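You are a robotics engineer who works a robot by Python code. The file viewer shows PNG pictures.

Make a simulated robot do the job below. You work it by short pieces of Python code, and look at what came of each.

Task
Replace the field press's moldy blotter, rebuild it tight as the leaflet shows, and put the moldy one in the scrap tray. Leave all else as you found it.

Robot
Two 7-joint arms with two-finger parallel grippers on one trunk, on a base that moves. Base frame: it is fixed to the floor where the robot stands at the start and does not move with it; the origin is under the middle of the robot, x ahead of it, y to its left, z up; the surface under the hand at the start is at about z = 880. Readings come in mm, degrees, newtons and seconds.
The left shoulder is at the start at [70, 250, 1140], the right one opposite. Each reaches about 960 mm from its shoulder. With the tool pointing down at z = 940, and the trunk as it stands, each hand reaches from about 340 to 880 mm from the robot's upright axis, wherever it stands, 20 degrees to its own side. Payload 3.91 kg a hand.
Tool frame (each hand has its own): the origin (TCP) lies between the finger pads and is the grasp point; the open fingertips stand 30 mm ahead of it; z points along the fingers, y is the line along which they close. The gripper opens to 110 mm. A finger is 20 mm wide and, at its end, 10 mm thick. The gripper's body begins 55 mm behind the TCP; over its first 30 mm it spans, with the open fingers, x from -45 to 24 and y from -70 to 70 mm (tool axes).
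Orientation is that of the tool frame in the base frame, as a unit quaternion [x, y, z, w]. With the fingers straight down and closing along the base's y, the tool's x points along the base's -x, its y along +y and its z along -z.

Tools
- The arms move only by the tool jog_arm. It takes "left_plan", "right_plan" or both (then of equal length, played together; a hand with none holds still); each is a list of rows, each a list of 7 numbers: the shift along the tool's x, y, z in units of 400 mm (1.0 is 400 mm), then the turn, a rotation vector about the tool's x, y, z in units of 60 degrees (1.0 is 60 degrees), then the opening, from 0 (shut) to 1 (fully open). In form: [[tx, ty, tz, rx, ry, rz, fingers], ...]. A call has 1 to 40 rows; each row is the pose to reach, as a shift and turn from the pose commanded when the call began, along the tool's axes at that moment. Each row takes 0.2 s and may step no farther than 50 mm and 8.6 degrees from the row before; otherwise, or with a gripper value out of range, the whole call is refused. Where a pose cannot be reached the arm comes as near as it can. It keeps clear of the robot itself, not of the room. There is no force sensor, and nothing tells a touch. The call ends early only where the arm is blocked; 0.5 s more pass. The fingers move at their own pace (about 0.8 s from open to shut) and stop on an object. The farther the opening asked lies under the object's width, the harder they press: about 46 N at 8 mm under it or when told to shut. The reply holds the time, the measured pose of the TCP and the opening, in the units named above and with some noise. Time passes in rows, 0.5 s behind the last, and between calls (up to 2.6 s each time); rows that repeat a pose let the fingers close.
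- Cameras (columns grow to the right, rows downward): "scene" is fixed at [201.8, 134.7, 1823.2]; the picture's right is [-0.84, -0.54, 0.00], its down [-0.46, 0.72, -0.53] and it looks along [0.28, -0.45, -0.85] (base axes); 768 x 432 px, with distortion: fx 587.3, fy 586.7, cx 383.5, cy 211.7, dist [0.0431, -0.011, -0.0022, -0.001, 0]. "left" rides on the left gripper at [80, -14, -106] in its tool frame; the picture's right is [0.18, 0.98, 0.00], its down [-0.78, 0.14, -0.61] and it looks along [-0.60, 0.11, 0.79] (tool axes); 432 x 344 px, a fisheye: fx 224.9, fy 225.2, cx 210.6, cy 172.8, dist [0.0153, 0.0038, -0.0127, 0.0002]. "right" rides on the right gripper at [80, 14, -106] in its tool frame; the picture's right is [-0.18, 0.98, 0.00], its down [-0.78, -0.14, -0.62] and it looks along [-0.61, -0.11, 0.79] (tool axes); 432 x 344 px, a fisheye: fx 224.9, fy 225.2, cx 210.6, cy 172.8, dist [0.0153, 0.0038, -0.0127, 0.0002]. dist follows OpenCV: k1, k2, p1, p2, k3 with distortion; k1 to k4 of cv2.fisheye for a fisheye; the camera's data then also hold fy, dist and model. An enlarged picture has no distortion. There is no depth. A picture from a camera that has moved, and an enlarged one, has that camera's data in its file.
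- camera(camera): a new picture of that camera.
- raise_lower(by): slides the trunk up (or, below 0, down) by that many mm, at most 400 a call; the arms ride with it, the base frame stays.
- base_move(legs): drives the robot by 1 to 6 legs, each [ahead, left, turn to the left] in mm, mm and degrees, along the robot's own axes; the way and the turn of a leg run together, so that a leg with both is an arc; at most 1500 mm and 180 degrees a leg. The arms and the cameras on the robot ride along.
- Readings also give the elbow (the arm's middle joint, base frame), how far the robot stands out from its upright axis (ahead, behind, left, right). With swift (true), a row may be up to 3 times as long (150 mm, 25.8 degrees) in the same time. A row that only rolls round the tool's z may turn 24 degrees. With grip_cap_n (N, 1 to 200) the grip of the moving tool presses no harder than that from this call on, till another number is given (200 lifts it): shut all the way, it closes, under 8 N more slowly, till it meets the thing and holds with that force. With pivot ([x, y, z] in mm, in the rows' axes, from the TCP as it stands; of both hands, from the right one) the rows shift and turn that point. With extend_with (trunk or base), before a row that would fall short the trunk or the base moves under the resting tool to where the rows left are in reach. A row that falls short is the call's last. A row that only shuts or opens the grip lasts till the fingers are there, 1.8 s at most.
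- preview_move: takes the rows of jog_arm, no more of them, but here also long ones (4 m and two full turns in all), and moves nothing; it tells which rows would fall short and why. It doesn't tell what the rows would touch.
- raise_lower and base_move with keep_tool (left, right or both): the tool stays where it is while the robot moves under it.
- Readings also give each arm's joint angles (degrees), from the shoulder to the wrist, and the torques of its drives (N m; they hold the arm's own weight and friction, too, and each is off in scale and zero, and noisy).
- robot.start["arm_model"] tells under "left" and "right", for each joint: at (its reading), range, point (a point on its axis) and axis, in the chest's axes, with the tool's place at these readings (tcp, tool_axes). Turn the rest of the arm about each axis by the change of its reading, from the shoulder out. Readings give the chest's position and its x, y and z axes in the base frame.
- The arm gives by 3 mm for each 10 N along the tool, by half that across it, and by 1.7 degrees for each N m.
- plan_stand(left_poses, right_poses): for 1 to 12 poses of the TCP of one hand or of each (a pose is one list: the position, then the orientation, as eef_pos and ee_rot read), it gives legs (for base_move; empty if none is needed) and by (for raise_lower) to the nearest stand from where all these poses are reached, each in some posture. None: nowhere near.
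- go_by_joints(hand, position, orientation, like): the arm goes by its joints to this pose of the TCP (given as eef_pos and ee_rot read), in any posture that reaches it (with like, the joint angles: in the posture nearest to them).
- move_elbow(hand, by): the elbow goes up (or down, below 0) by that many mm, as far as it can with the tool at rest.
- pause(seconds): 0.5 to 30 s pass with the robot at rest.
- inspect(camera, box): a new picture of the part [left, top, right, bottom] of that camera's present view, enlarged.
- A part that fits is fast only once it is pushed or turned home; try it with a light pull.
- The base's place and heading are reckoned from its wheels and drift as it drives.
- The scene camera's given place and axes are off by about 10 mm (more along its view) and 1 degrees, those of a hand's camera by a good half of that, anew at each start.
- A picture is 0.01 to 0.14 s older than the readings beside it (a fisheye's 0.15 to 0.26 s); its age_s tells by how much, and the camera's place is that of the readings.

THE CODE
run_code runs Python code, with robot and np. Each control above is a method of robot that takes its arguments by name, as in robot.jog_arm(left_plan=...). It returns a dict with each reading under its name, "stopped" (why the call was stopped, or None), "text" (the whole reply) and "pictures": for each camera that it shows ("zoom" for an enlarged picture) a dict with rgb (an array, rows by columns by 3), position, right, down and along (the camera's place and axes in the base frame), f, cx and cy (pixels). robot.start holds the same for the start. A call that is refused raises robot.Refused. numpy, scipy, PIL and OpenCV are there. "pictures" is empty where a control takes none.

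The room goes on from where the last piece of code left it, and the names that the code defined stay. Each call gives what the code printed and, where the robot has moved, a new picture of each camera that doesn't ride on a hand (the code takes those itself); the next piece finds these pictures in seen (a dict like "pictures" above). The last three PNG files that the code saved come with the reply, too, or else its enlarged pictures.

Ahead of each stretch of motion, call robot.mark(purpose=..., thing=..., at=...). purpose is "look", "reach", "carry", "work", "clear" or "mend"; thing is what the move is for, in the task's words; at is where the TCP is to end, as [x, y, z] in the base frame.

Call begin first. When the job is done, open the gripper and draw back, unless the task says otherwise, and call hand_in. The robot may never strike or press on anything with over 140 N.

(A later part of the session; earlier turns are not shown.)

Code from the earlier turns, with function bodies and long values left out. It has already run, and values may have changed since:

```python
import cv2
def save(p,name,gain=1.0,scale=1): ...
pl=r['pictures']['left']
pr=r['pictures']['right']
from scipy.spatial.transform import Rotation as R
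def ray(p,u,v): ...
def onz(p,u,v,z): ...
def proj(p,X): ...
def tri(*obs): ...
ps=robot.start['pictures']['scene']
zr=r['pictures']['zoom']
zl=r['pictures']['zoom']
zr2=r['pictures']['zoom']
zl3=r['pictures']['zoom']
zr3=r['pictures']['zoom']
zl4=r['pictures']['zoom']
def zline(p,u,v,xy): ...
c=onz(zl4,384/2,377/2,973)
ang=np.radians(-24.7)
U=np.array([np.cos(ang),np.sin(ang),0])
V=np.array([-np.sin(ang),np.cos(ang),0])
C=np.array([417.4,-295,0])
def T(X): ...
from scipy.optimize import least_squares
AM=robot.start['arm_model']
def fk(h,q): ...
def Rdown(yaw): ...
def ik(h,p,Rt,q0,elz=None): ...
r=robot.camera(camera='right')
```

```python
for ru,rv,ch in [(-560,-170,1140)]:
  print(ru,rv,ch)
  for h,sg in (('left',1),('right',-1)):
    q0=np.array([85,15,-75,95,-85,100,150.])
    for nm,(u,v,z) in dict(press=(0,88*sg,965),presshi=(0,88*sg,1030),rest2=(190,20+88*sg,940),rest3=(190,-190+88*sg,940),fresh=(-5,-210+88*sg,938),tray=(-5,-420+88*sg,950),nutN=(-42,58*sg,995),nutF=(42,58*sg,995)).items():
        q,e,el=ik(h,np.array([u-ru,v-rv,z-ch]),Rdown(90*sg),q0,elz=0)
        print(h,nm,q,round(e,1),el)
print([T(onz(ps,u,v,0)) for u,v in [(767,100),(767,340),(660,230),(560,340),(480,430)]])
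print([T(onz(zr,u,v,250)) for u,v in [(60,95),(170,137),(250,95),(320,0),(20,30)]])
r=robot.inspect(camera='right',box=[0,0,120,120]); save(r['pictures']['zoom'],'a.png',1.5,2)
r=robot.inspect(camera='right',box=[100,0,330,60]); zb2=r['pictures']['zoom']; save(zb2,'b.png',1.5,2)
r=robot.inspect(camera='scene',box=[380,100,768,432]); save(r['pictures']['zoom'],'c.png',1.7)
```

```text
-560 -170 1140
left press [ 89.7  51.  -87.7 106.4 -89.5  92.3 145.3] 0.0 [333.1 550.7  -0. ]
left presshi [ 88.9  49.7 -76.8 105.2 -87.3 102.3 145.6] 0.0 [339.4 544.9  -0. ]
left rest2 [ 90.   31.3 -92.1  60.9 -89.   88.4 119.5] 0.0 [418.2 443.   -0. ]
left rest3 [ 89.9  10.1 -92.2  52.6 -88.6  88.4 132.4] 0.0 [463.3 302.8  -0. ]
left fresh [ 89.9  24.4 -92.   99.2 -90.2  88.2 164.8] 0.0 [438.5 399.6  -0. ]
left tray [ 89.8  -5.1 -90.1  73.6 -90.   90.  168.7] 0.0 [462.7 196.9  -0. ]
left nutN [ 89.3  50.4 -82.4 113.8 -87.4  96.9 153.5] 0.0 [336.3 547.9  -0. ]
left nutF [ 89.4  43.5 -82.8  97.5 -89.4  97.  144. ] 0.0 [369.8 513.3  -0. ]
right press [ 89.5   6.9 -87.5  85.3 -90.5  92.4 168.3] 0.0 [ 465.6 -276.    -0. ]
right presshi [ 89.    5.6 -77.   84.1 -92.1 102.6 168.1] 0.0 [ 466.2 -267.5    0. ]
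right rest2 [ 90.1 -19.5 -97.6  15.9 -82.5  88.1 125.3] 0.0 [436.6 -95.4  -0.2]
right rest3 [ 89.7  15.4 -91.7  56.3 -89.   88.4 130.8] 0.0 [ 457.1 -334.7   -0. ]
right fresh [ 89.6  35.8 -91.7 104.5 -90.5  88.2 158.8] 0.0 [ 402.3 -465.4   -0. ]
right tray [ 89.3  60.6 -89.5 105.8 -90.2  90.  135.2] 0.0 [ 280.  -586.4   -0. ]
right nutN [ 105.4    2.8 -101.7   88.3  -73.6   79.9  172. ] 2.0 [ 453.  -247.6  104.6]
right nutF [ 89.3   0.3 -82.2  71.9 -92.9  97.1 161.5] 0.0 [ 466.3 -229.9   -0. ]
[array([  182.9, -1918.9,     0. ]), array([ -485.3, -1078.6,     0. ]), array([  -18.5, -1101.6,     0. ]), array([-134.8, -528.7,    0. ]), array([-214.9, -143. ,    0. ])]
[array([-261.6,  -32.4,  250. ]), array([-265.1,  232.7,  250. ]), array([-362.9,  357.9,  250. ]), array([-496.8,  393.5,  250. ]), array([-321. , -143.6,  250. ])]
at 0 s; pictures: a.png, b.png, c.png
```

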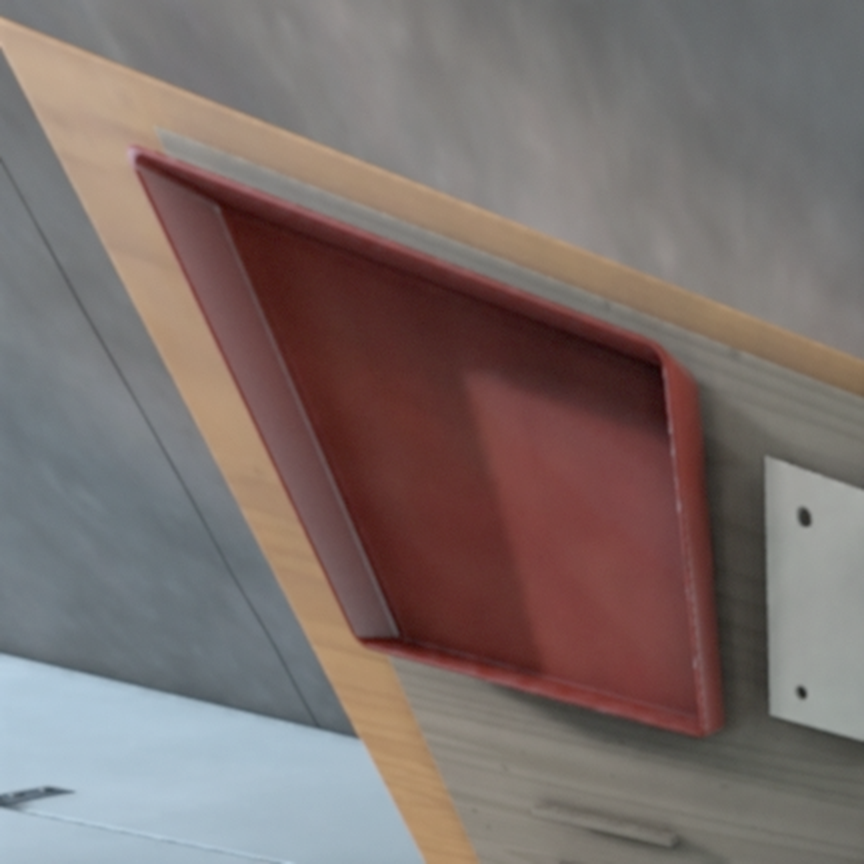

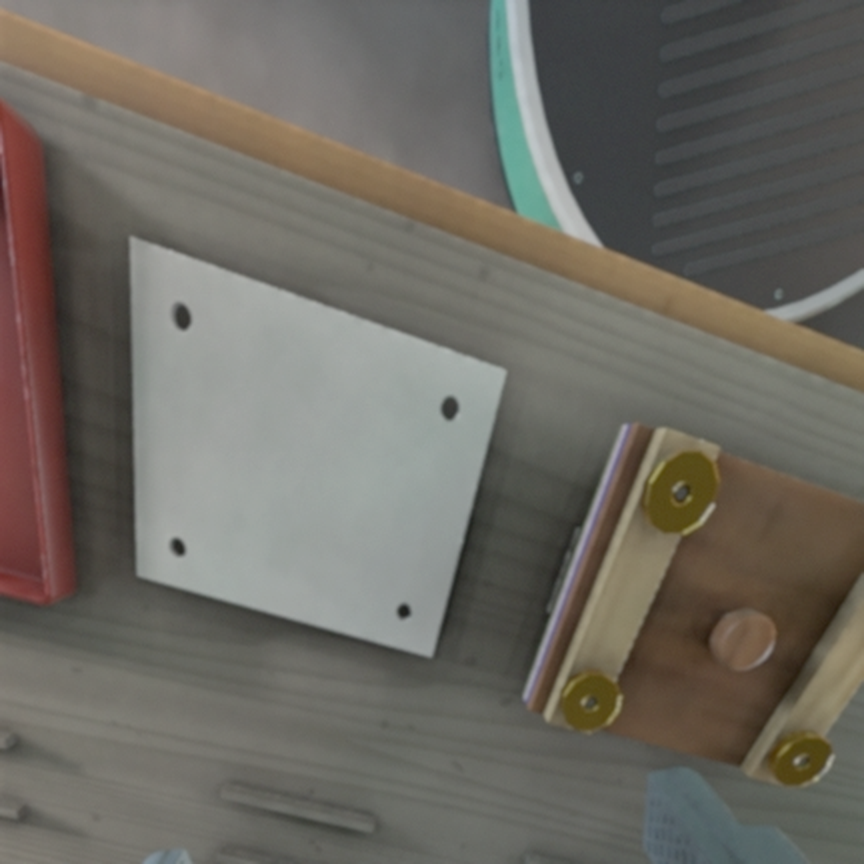

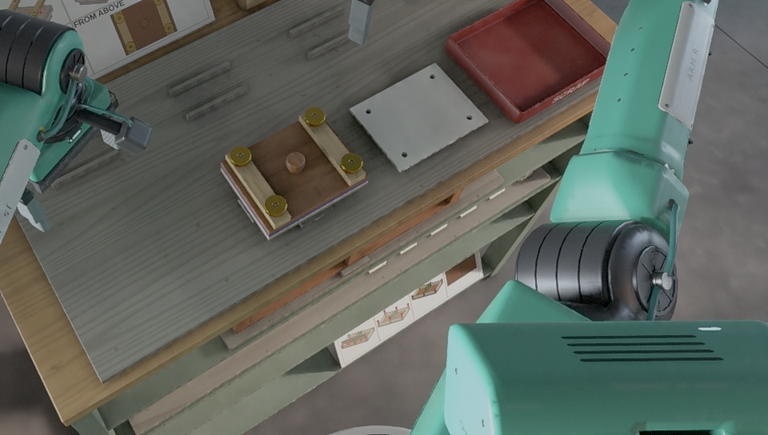

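```python
r=robot.inspect(camera='scene',box=[435,285,575,390]); save(r['pictures']['zoom'],'a.png',1.7)
d=(C-585*U-165*V)[:2]-np.array([0.8,0.7]); th=np.radians(-24.8)
al=R.from_rotvec([0,0,-th/2]).as_matrix()[:2,:2]@d*(th/2)/np.sin(th/2)
print(d,al)
robot.mark(purpose='reach',thing='field press',at=[571.7,-80.9,1116.4])
r=robot.base_move(legs=[[float(al[0]),float(al[1]),-24.8]],keep_tool='both')
print(r['text']); last=r
print(repr(r['left_eef_pos']),repr(r['left_ee_rot']))
```

```text
[-183.8 -201.2] [-137.4 -237.8]
time_s: 6.5
left_eef_pos: [569.1, -79.9, 1117.3]
left_ee_rot: [-0.003, 1.0, 0.0, 0.0]
left_gripper_width: 109.7
left_joint angles: [99.6, 55.1, -78.9, 81.3, -87.4, 109.3, -128.0]
left_joint torques: [22.71, -1.97, 8.79, -1.12, -0.3, 0.07, 0.01]
left_elbow: [330.2, 179.8, 1187.4]
right_eef_pos: [404.8, -446.3, 1160.9]
right_ee_rot: [-0.003, 1.0, 0.001, 0.0]
right_gripper_width: 109.9
right_joint angles: [113.4, 8.3, -94.7, 68.5, -68.0, 97.2, -144.3]
right_joint torques: [34.38, 1.04, 10.25, -2.7, -0.02, -0.03, -0.01]
right_elbow: [89.9, -650.1, 1296.7]
trunk travel left (down, up): [-576.0, 364.0]
robot x, y, heading: [-184.4, -204.5, -24.5]
stands out: [691.0, 290.0, 643.0, 361.0]
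chest position: [-180.4, -204.1, 1141.0]
chest axes: [[0.9095, -0.4157, -0.0043], [0.4157, 0.9095, -0.0013], [0.0044, -0.0006, 1.0]]
[569.1, -79.9, 1117.3] [-0.003, 1.0, 0.0, 0.0]
at 7 s; pictures: scene, a.png
```

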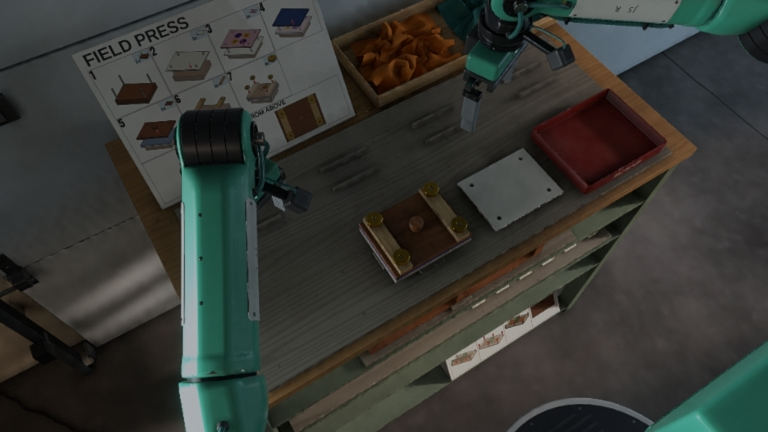

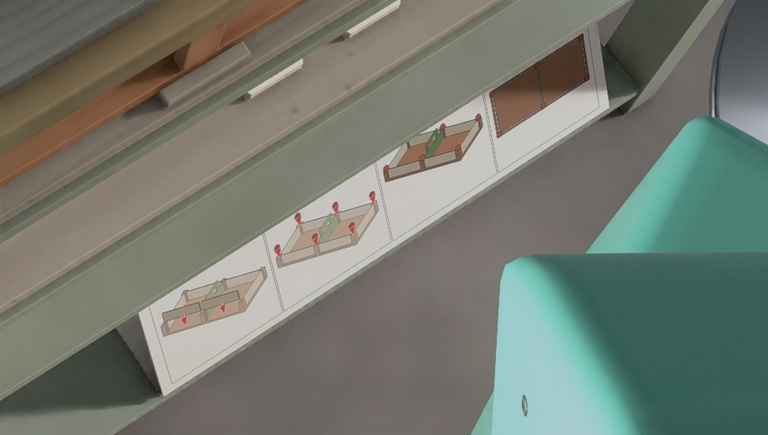

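```python
MOUNT={}
for h in ('left','right'):
    p=robot.start['pictures'].get(h)
np.set_printoptions(precision=2,suppress=True)
for h in ('left','right'):
    P=[robot.camera(camera=h)['pictures'][h] for i in range(4)]
    for p in P: print(h,p['position'],np.array(p['along'])*100,np.array(p['right'])*100,p['age_s'])
def Rc(p): 
    M=np.stack([p['right'],p['down'],p['along']],1); u,s,vt=np.linalg.svd(M); return u@vt
for h,p in (('left',pl),('right',pr)):
    Rt=R.from_quat(robot.start[h+'_ee_rot']).as_matrix()
    print(h,Rt.T@(p['position']-robot.start[h+'_eef_pos']),(Rt.T@Rc(p)).T*100)
def zoom(h,box): return robot.inspect(camera=h,box=[float(b) for b in box])['pictures']['zoom']
def montage(ims,name,cols=2,gain=1.3,scale=1):
    ims=[i['rgb'] if isinstance(i,dict) else i for i in ims]
    H=max(i.shape[0] for i in ims);W=max(i.shape[1] for i in ims); rows=(len(ims)+cols-1)//cols
    M=np.zeros((rows*H,cols*W,3),np.uint8)
    for k,i in enumerate(ims): M[(k//cols)*H:(k//cols)*H+i.shape[0],(k%cols)*W:(k%cols)*W+i.shape[1]]=i
    save({'rgb':M},name,gain,scale)
FZ={}
FZ['l1']=zoom('left',[70,100,160,190]);FZ['l2']=zoom('left',[270,130,360,220])
FZ['r1']=zoom('right',[65,135,165,235]);FZ['r2']=zoom('right',[280,112,380,212])
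montage([FZ['l1'],FZ['l2']],'a.png',2,1.4,2);montage([FZ['r1'],FZ['r2']],'b.png',2,1.4,2)
```

```text
left [ 488.7  -95.6 1222. ] [ 60.46  11.32 -78.85] [-18.42  98.29  -0.  ] 0.199
left [ 488.7  -95.6 1222. ] [ 60.46  11.32 -78.85] [-18.42  98.29  -0.  ] 0.199
left [ 488.7  -95.6 1222. ] [ 60.46  11.32 -78.85] [-18.42  98.29  -0.  ] 0.199
left [ 488.7  -95.6 1222. ] [ 60.46  11.32 -78.85] [-18.42  98.29  -0.  ] 0.199
right [ 321.9 -431.9 1265.8] [ 60.28 -10.31 -79.12] [17.17 98.51  0.24] 0.238
right [ 321.9 -431.9 1265.8] [ 60.28 -10.31 -79.12] [17.17 98.51  0.24] 0.238
right [ 321.9 -431.9 1265.8] [ 60.28 -10.31 -79.12] [17.17 98.51  0.24] 0.238
right [ 321.9 -431.9 1265.8] [ 60.28 -10.31 -79.12] [17.17 98.51  0.24] 0.238
left [  78.8   -16.08 -106.07] [[ 17.86  98.39   0.34]
 [-77.6   14.29 -61.43]
 [-60.5   10.71  78.9 ]]
right [  79.11   14.5  -104.44] [[-17.61  98.44  -0.01]
 [-77.57 -13.88 -61.56]
 [-60.6  -10.83  78.81]]
at 7 s; pictures: a.png, b.png
```

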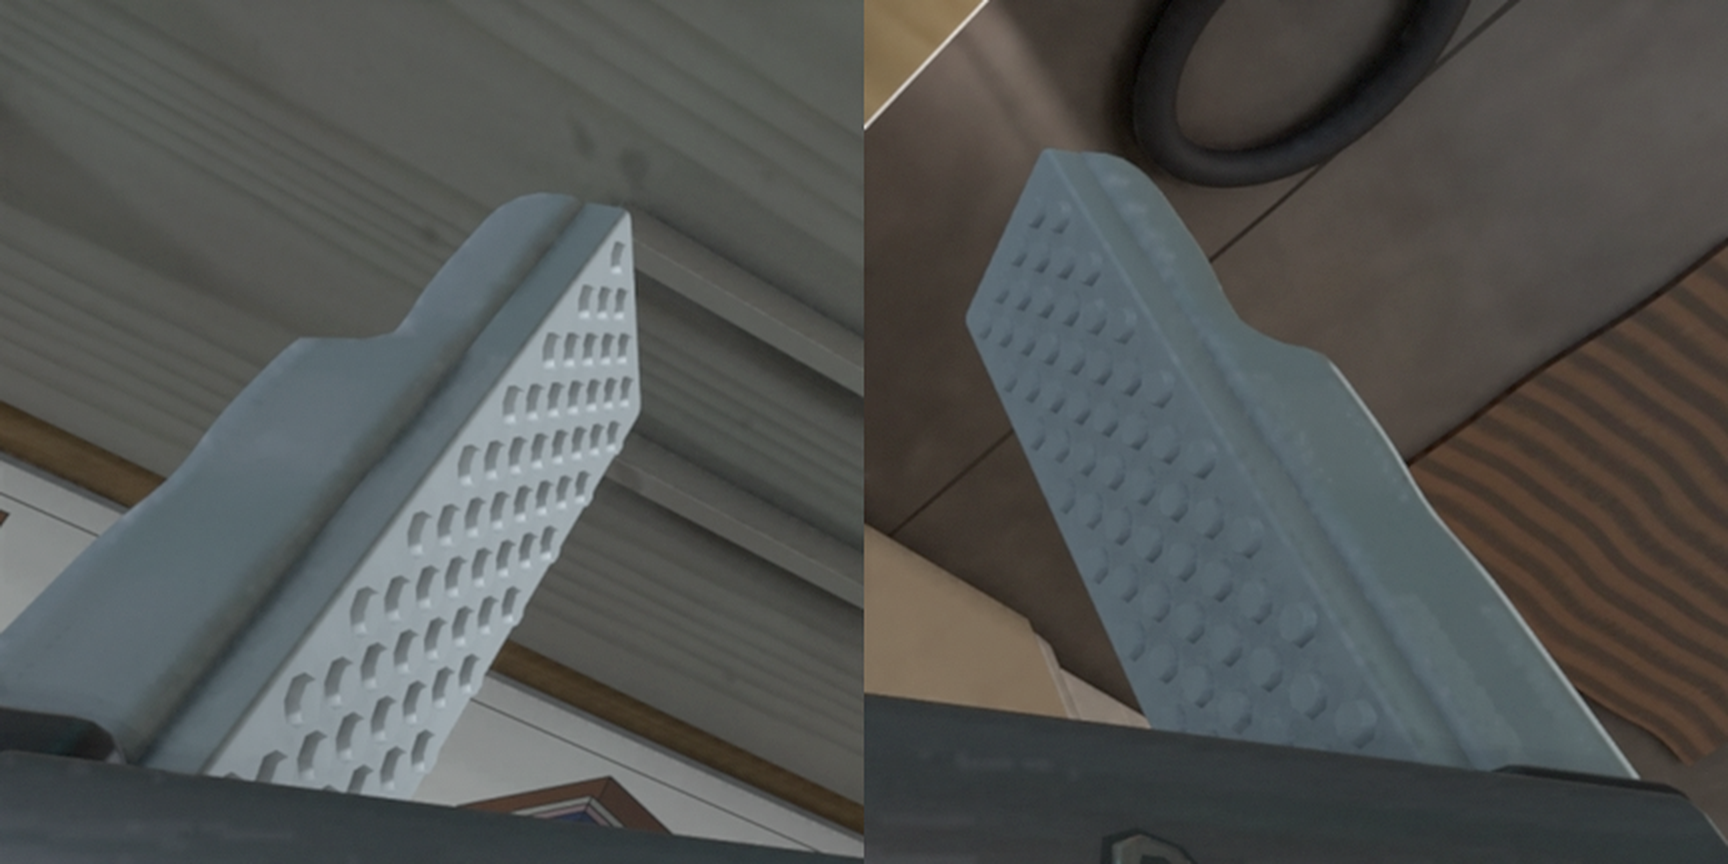

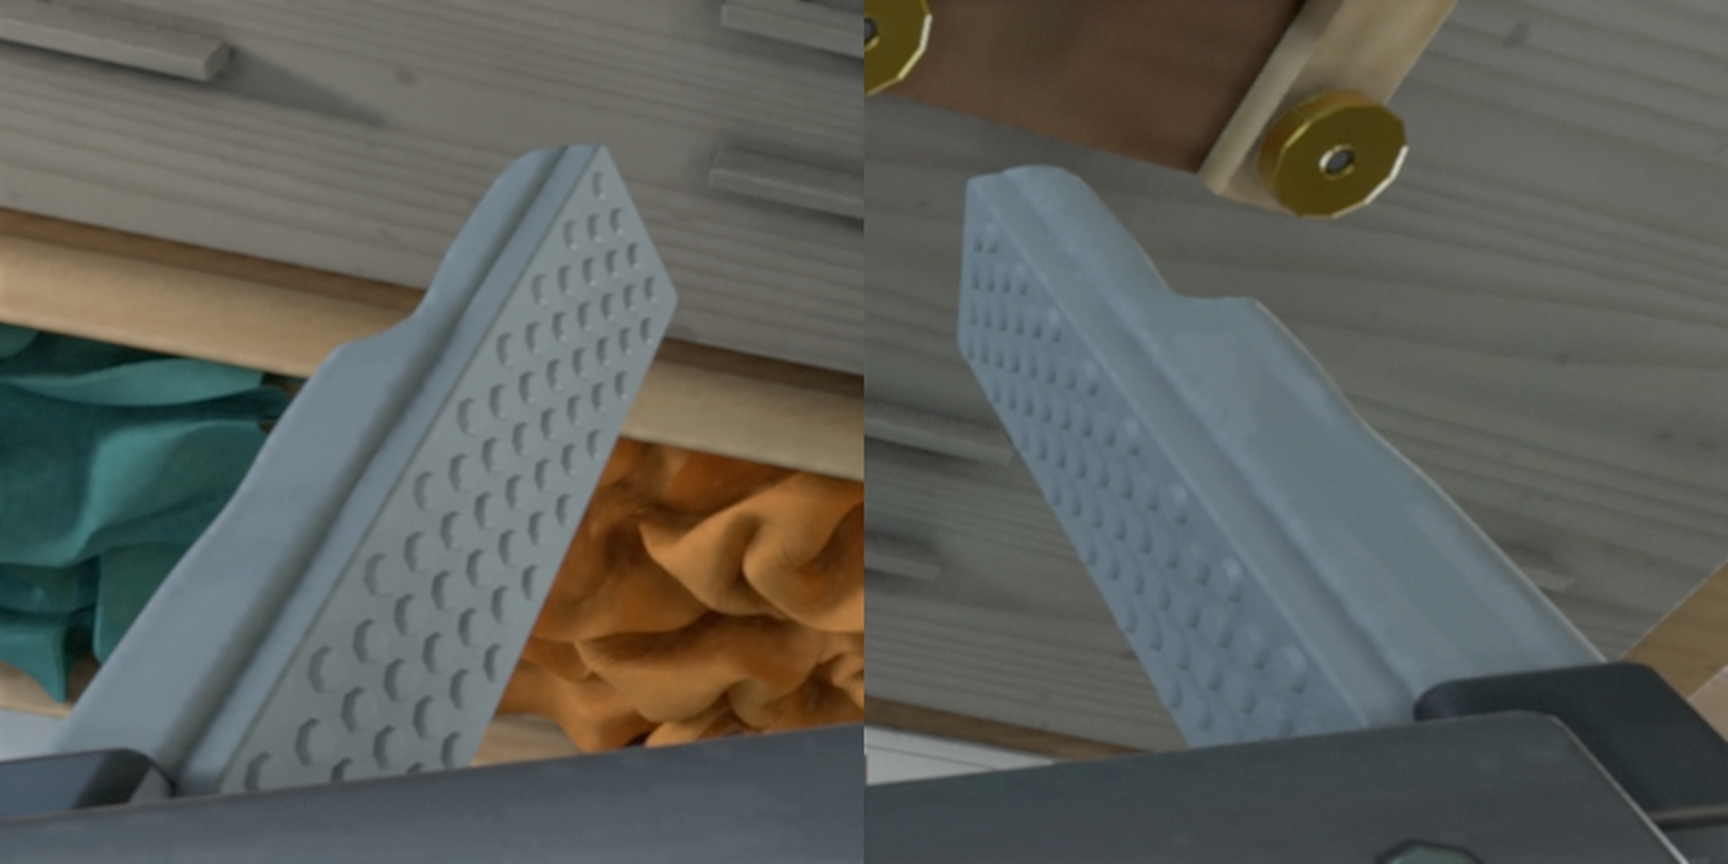

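```python
np.set_printoptions(precision=2,suppress=True)
def nomR(h):
    s=1 if h=='left' else -1
    a=np.array([-0.6055,0.108*s,0.7886]); a/=np.linalg.norm(a)
    r=np.cross([0,0,1.],a); r=-r/np.linalg.norm(r)
    return np.stack([r,np.cross(a,r),a],1)
NOM={'left':np.array([80,-14,-106.]),'right':np.array([80,14,-106.])}
print(nomR('left').T)
def pin(p,Xc): return np.stack([p['f']*Xc[...,0]/Xc[...,2]+p['cx'],p['f']*Xc[...,1]/Xc[...,2]+p['cy']],-1)
FO={'left':[('l1',-1,(629,209),(641,411),(210,776),(410,798)),('l2',1,(181,149),(102,320),(561,762),(285,729))],
    'right':[('r1',-1,(603,145),(678,300),(222,790),(470,766)),('r2',1,(105,180),(94,349),(502,722),(326,746))]}
def h2(q): return (np.array(q,float)+.5)/2-.5
def fres(h,m,a=10,zt=30,w=55):
    Rm=nomR(h)@R.from_rotvec(np.radians(m[3:])).as_matrix(); t=NOM[h]+m[:3]; out=[]
    for k,s,c1,c2,e1,e2 in FO[h]:
        p=FZ[k]
        for x,c,e in ((a,c1,e1),(-a,c2,e2)):
            A=pin(p,(np.array([x,s*w,zt])-t)@Rm); B=pin(p,(np.array([x,s*w,-20])-t)@Rm)
            out+=list(A-h2(c)); d=(B-A)/np.linalg.norm(B-A); q=h2(e)-A; out.append(d[0]*q[1]-d[1]*q[0])
    return np.array(out)
MT={}
for h in FO:
    s=least_squares(lambda x:np.r_[fres(h,x[:6],x[6]),x[:3]/5,x[3:6]/0.7],np.r_[np.zeros(6),10]); print(h,s.x,s.fun[:12]); MT[h]=s.x[:6]
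    print(np.sqrt(np.diag(np.linalg.inv(s.jac.T@s.jac))))
```

```text
[[ 0.18  0.98 -0.  ]
 [-0.78  0.14 -0.61]
 [-0.61  0.11  0.79]]
left [-8.1  -0.49  2.65  0.04  0.15 -0.04  9.63] [ 0.36 -0.48 -0.69 -0.74  0.16  1.23  0.03 -0.15 -1.1  -0.61  0.42  1.68]
[0.25 0.37 0.35 0.14 0.15 0.07 0.07]
right [-6.15 -0.33  9.67  0.14 -0.42 -0.06  9.59] [-0.14 -0.75 -0.33 -0.06  0.52  0.62 -0.2   0.96 -0.26  0.01 -0.8   0.42]
[0.24 0.4  0.39 0.15 0.16 0.08 0.08]
at 7 s; pictures: none, as the robot has not moved
```

```python
def toolpose(p,h):
    Rt=Rc(p)@nomR(h).T; return np.array(p['position'])-Rt@NOM[h],Rt
def cal(p,h,m=None):
    m=MT[h] if m is None else m
    P,Rt=toolpose(p,h); Rm=Rt@nomR(h)@R.from_rotvec(np.radians(m[3:])).as_matrix()
    q=dict(p); q['position']=P+Rt@(NOM[h]+m[:3]); q['right'],q['down'],q['along']=Rm.T; return q
def look(h,X,half):
    """zoom of hand camera h around world point X, half-size in mm"""
    p=cal(robot.camera(camera=h)['pictures'][h],h)
    u,v=proj(p,X)[0]; s=max(half*225/np.linalg.norm(np.array(X)-p['position']),8)
    b=[max(u-s,0),max(v-s,0),min(u+s,431),min(v+s,343)]
    if b[2]-b[0]<8 or b[3]-b[1]<8: return None
    return zoom(h,b)
def rect(pc,X,half,n=432):
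    """top-down view on plane z=X[2]; up = U, left = V"""
    g=(np.arange(n)-(n-1)/2)*2*half/n
    G=np.array(X)[None,None]-g[:,None,None]*U-g[None,:,None]*V
    uv=proj(pc,G.reshape(-1,3)).reshape(n,n,2).astype(np.float32)
    return cv2.remap(np.ascontiguousarray(pc['rgb']),uv[...,0],uv[...,1],cv2.INTER_CUBIC)
def unrect(X,half,u,v,n=432): return np.array(X)-(v-(n-1)/2)*2*half/n*U-(u-(n-1)/2)*2*half/n*V
def W(u,v,z): return C+u*U+v*V+np.array([0,0,z])
print('FL',tri((cal(zr,'right'),181,374),(cal(zl,'left'),274,237)))
print('NL',tri((cal(zr,'right'),250,274),(cal(zl,'left'),289,65)))
print('FR',tri((cal(zr,'right'),68,342),(cal(zl,'left'),52,72)))
NUT={'FL':W(42,58,970),'NL':W(-42,58,970),'FR':W(42,-58,970),'NR':W(-42,-58,970)}
ims=[];LZ={}
for h in ('right','left'):
    for k,X in NUT.items():
        z=look(h,X,28)
        if z is None: continue
        LZ[h,k]=z; ims.append(rect(cal(z,h),X,25)); print(h,k)
montage(ims,'a.png',4)
```

```text
FL (array([ 485.88, -263.93,  964.34]), [1.8, 1.8])
NL (array([ 409.05, -229.05,  964.6 ]), [2.2, 2.2])
FR (array([ 437.1 , -368.22,  963.35]), [1.7, 1.7])
right FL
right NL
right FR
right NR
left FL
at 7 s; pictures: a.png
```

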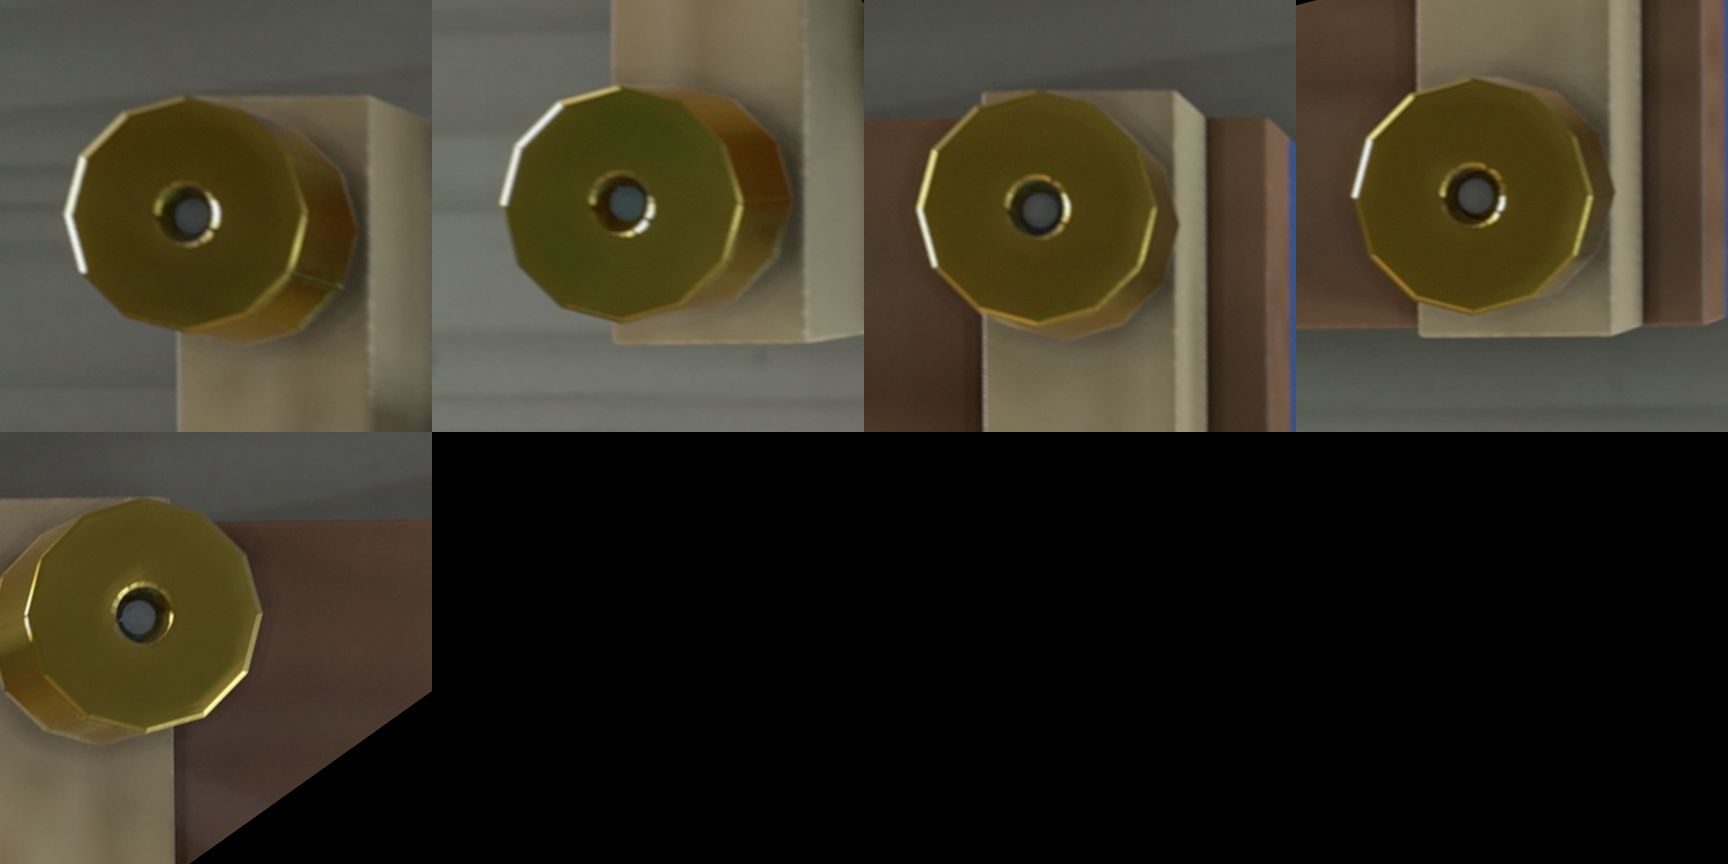

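```python
from scipy import ndimage as ndi
from scipy.optimize import minimize
def fitnut(im,half,r0=14.0,phase=None,c0=None,search=7):
    n=im.shape[0]; mm=2*half/n
    f=np.log(im.astype(float)+12); f=ndi.gaussian_filter(f,(0.12/mm,0.12/mm,0))
    gy=np.gradient(f,axis=0); gx=np.gradient(f,axis=1)
    t=np.linspace(0.12,0.88,9)
    def score(cx,cy,r,ph):
        a=np.radians(ph+30*np.arange(13)); vx=cx+r/mm*np.cos(a); vy=cy+r/mm*np.sin(a)
        px=(vx[:-1,None]*(1-t)+vx[1:,None]*t); py=(vy[:-1,None]*(1-t)+vy[1:,None]*t)
        an=(a[:-1]+np.radians(15))[:,None]; g=0
        for c in range(3):
            g=g+(ndi.map_coordinates(gx[...,c],[py,px],order=1,mode='nearest')*np.cos(an)+ndi.map_coordinates(gy[...,c],[py,px],order=1,mode='nearest')*np.sin(an))**2
        return np.mean(g**0.25)
    # start: centroid of the brass top
    if c0 is None:
        r_,g_,b_=[im[...,i].astype(float) for i in range(3)]
        m=((g_-b_)/(g_+10)>0.48)&(g_>0.72*r_); k=np.hypot(*np.mgrid[-int(13/mm):int(13/mm)+1,-int(13/mm):int(13/mm)+1])<13/mm
        cc=cv2.filter2D(m.astype(np.float32),-1,k.astype(np.float32),borderType=cv2.BORDER_CONSTANT); j=np.unravel_index(cc.argmax(),cc.shape); c0=(j[1],j[0])
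    best=[]
    for ph in ([phase] if phase is not None else range(0,30,5)):
        for dx in (-.8,0,.8):
            for dy in (-.8,0,.8):
                s=minimize(lambda x:-score(c0[0]+x[0]/mm,c0[1]+x[1]/mm,x[2],x[3]*5),[dx,dy,r0,ph/5],method='Nelder-Mead',options=dict(xatol=.01,fatol=1e-5,initial_simplex=np.array([dx,dy,r0,ph/5])+np.r_[np.zeros((1,4)),np.eye(4)*.35]))
                best.append((s.fun,s.x))
    s,x=min(best,key=lambda b:b[0]); cx,cy=c0[0]+x[0]/mm,c0[1]+x[1]/mm
    o=im.copy(); a=np.radians(x[3]*5+30*np.arange(12))
    for q in a: cv2.circle(o,(int(round(cx+x[2]/mm*np.cos(q))),int(round(cy+x[2]/mm*np.sin(q)))),2,(255,0,0),-1)
    cv2.drawMarker(o,(int(round(cx)),int(round(cy))),(255,0,0),cv2.MARKER_CROSS,12,1)
    return cx,cy,x[2],(-x[3]*5)%30,o   # phase: heading of a corner from U, CCW
OBS=[]
def seenut(h,k,X,z=None,add=True,phase=None,half=22):
    z=z or look(h,X,half+3)
    if z is None: return None,None
    pc=cal(z,h); im=rect(pc,X,half); cx,cy,r,ph,o=fitnut(im,half,phase=phase)
    Y=unrect(X,half,cx,cy); uv=proj(pc,Y)[0]
    if add: OBS.append(dict(h=h,k=k,p=z,uv=uv,r=r,ph=ph))
    print(h,k,'at',T(Y),'r',round(r,2),'phase',round(ph,1)); return Y,o
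ims=[]
for (h,k),z in LZ.items():
    X=NUT[k].copy(); X[2]=964
    ims.append(seenut(h,k,X,z,phase=0)[1])
montage(ims,'a.png',5,scale=0.7)

A0=np.degrees(ang)
def Rof(yaw,tilt=0): return Rdown(yaw+A0)@R.from_rotvec([0,np.radians(tilt),0]).as_matrix()
def now(h):
    P,Rt=toolpose(robot.camera(camera=h)['pictures'][h],h); return P,Rt
def yawof(Rt,near):
    y=np.degrees(np.arctan2(Rt[1,0],Rt[0,0]))-A0; return y+360*np.round((near-y)/360)
CMD={}
for h,near in (('left',-155),('right',205)):
    P,Rt=now(h); CMD[h]=dict(s=np.r_[T(P),yawof(Rt,near),0,110.],R=Rof(yawof(Rt,near)))
    print(h,CMD[h]['s'],np.degrees(R.from_matrix(CMD[h]['R'].T@Rt).as_rotvec()))
# state: u,v,z,yaw,tilt,opening(mm)
def rows(h,S):
    P0=W(*CMD[h]['s'][:3]); R0=CMD[h]['R']; out=[]; prev=np.zeros(3)
    for s in S:
        rv=R.from_matrix(R0.T@Rof(s[3],s[4])).as_rotvec(); a=np.linalg.norm(rv)
        if a>1e-9:
            rv=min([rv/a*(a+2*np.pi*k) for k in (-2,-1,0,1)],key=lambda c:np.linalg.norm(c-prev))
        prev=rv
        out.append([float(x) for x in np.r_[R0.T@(W(*s[:3])-P0)/400,np.degrees(rv)/60,np.clip(s[5]/110,0,1)]])
    return out
def ease(t): return t*t*(3-2*t)
def seg(a,b,n,f=ease): 
    a=np.array(a,float);b=np.array(b,float); return [a+(b-a)*f((i+1)/n) for i in range(n)]
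def play(L=None,Rr=None,preview=False,quiet=False,**kw):
    global last
    pl_={h:list(S) for h,S in (('left',L),('right',Rr)) if S is not None}
    n=max(len(S) for S in pl_.values())
    for S in pl_.values(): S+= [S[-1]]*(n-len(S))
    args={h+'_plan':rows(h,S) for h,S in pl_.items()}
    if preview:
        r=robot.preview_move(**args); print(r['text']); return r
    r=robot.jog_arm(**args,**kw); last=r
    for h,S in pl_.items(): CMD[h]['s']=np.array(S[-1],float); CMD[h]['R']=Rof(S[-1][3],S[-1][4])
    if r['stopped']: print('STOPPED',r['stopped'],r['text'])
    if not quiet: report(pl_.keys())
    return r
def report(hs=('left','right')):
    for h in hs:
        P,Rt=now(h); s=CMD[h]['s']
        print(h,'cmd',s,'| cam-cmd',T(P)-s[:3],'rot',np.degrees(R.from_matrix(CMD[h]['R'].T@Rt).as_rotvec()),'| read-cmd',T(last[h+'_eef_pos'])-s[:3],'w',last[h+'_gripper_width'])
        print('   q',last[h+'_joint angles'],'tq',last[h+'_joint torques'])
L=seg(CMD['left']['s'],[46,62,1025,-195,0,50],18); Rr=seg(CMD['right']['s'],[-30,-190,1080,-75,0,50],22)
play(L,Rr,preview=True)
```

```text
right FL at [ 43.24  65.56 964.  ] r 13.95 phase 0.4
right NL at [-41.3   65.26 964.  ] r 13.97 phase 0.8
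right FR at [ 44.41 -50.86 964.  ] r 13.53 phase 0.6
right NR at [-39.99 -51.66 964.  ] r 13.8 phase 0.8
left FL at [ 47.11  62.67 964.  ] r 13.99 phase 0.4
left [  47.89  257.68 1116.01 -154.8     0.    110.  ] [ 0.   -0.01  0.  ]
right [  48.38 -143.13 1159.45  204.93    0.    110.  ] [-0.18  0.22  0.  ]
every row is in reach
at 7 s; pictures: scene, a.png
```

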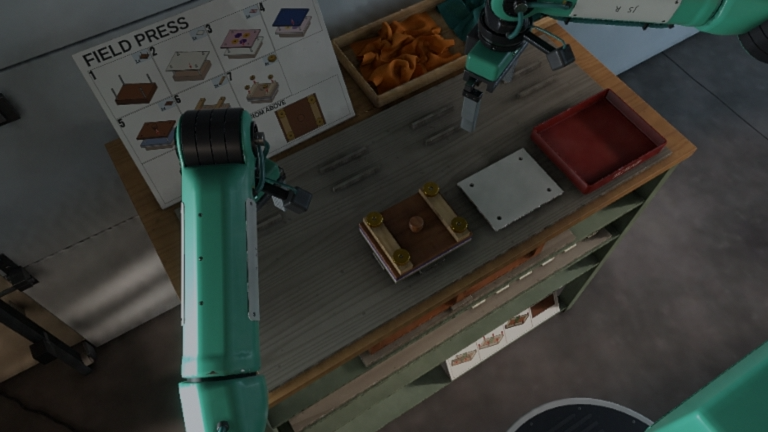

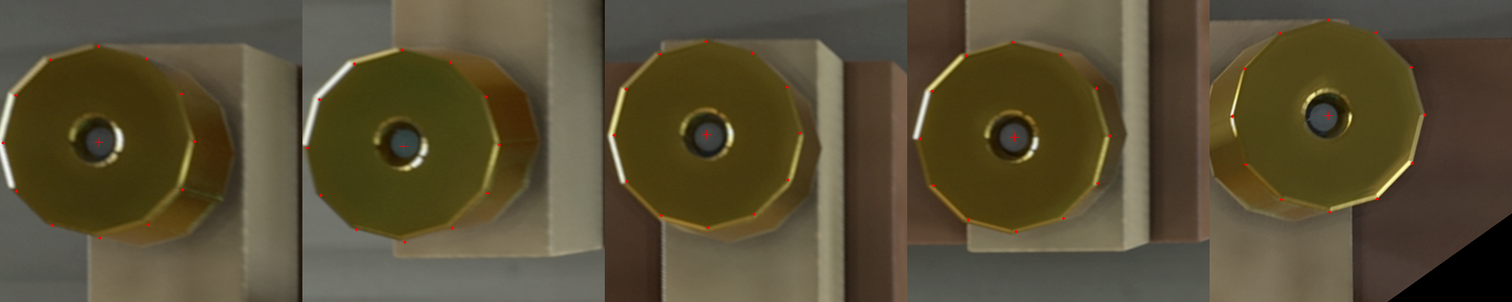

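```python
robot.mark(purpose='reach',thing='nut of the field press',at=W(46,62,1025).tolist())
L=seg(CMD['left']['s'],[46,63,1025,-194.4,0,50],18); Rr=seg(CMD['right']['s'],[-30,-190,1080,-74.4,0,50],20)
play(L,Rr,swift=True)
NUT={'FL':W(45,64,964),'NL':W(-39.5,63.5,964),'FR':W(46,-52,964),'NR':W(-38.5,-53,964)}
ims=[]
for h in ('left','right'):
    p=robot.camera(camera=h)['pictures'][h]; ims.append(p)
montage(ims,'a.png',2,scale=2)
```

```text
left cmd [  46.    63.  1025.  -194.4    0.    50. ] | cam-cmd [-2.64 -0.81  1.58] rot [ 0.16 -0.22 -0.05] | read-cmd [-2.31 -0.53  2.  ] w 50.3
   q [92.8, 41.8, -82.4, 92.6, -87.6, 99.1, -143.5] tq [24.57, 0.06, 9.49, -2.04, -0.25, 0.11, 0.11]
right cmd [ -30.  -190.  1080.   -74.4    0.    50. ] | cam-cmd [ 0.13 -1.44 -0.27] rot [-0.14 -0.19 -0.01] | read-cmd [ 1.57 -1.61  1.4 ] w 49.8
   q [134.5, 11.2, -128.5, 95.3, -44.6, 66.3, 132.9] tq [28.65, 1.11, 7.71, -5.02, -0.06, -0.04, 0.07]
at 12 s; pictures: scene, a.png
```

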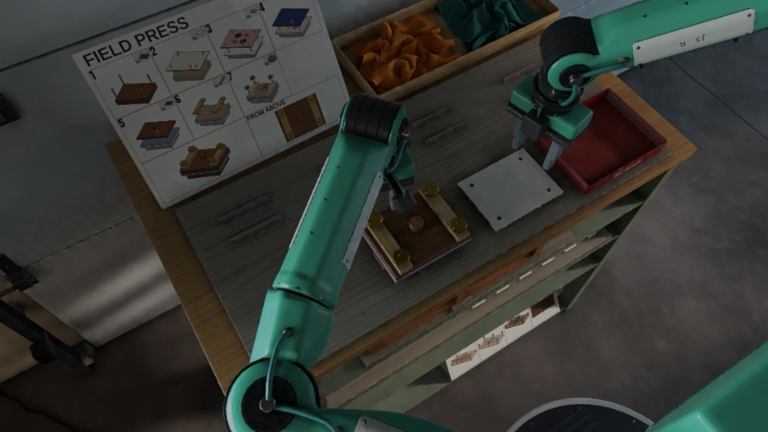

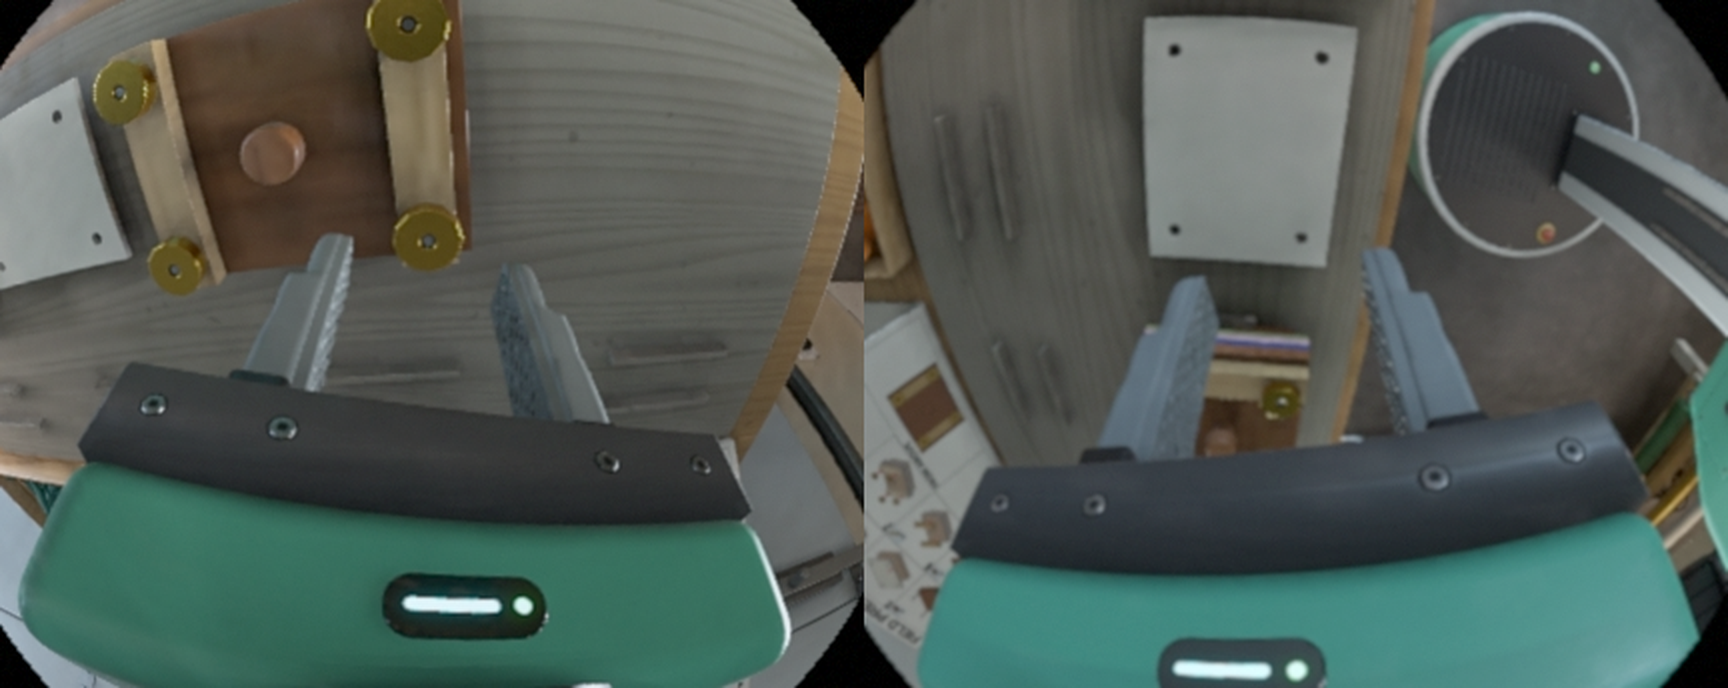

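```python
report()
ims=[]
for h,ks in (('left',NUT.keys()),('right',['NR'])):
    for k in ks: ims.append(seenut(h,k,NUT[k],phase=0.6,half=20)[1])
montage(ims,'a.png',5,scale=0.7)
r=robot.inspect(camera='scene',box=[115,75,275,205]); save(r['pictures']['zoom'],'b.png',1.6,1.5)
FZ['l3']=zoom('left',[125,105,215,195]);FZ['l4']=zoom('left',[225,120,315,210])
FZ['r3']=zoom('right',[115,130,205,220]);FZ['r4']=zoom('right',[225,115,315,205])
FW={'l3':50.0,'r3':50.0}
montage([FZ[k] for k in('l3','l4','r3','r4')],'c.png',2,1.4,2)
```

```text
left cmd [  46.    63.  1025.  -194.4    0.    50. ] | cam-cmd [-2.64 -0.81  1.58] rot [ 0.16 -0.22 -0.05] | read-cmd [-2.31 -0.53  2.  ] w 50.3
   q [92.8, 41.8, -82.4, 92.6, -87.6, 99.1, -143.5] tq [24.57, 0.06, 9.49, -2.04, -0.25, 0.11, 0.11]
right cmd [ -30.  -190.  1080.   -74.4    0.    50. ] | cam-cmd [ 0.13 -1.44 -0.27] rot [-0.14 -0.19 -0.01] | read-cmd [ 1.57 -1.61  1.4 ] w 49.8
   q [134.5, 11.2, -128.5, 95.3, -44.6, 66.3, 132.9] tq [28.65, 1.11, 7.71, -5.02, -0.06, -0.04, 0.07]
left FL at [ 46.63  63.06 964.  ] r 13.96 phase 0.9
left NL at [-37.82  62.   964.  ] r 13.92 phase 1.1
left FR at [ 47.97 -53.32 964.  ] r 14.01 phase 29.4
left NR at [-36.35 -54.21 964.  ] r 14.03 phase 1.0
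right NR at [-39.52 -52.43 964.  ] r 13.75 phase 0.3
at 12 s; pictures: a.png, b.png, c.png
```

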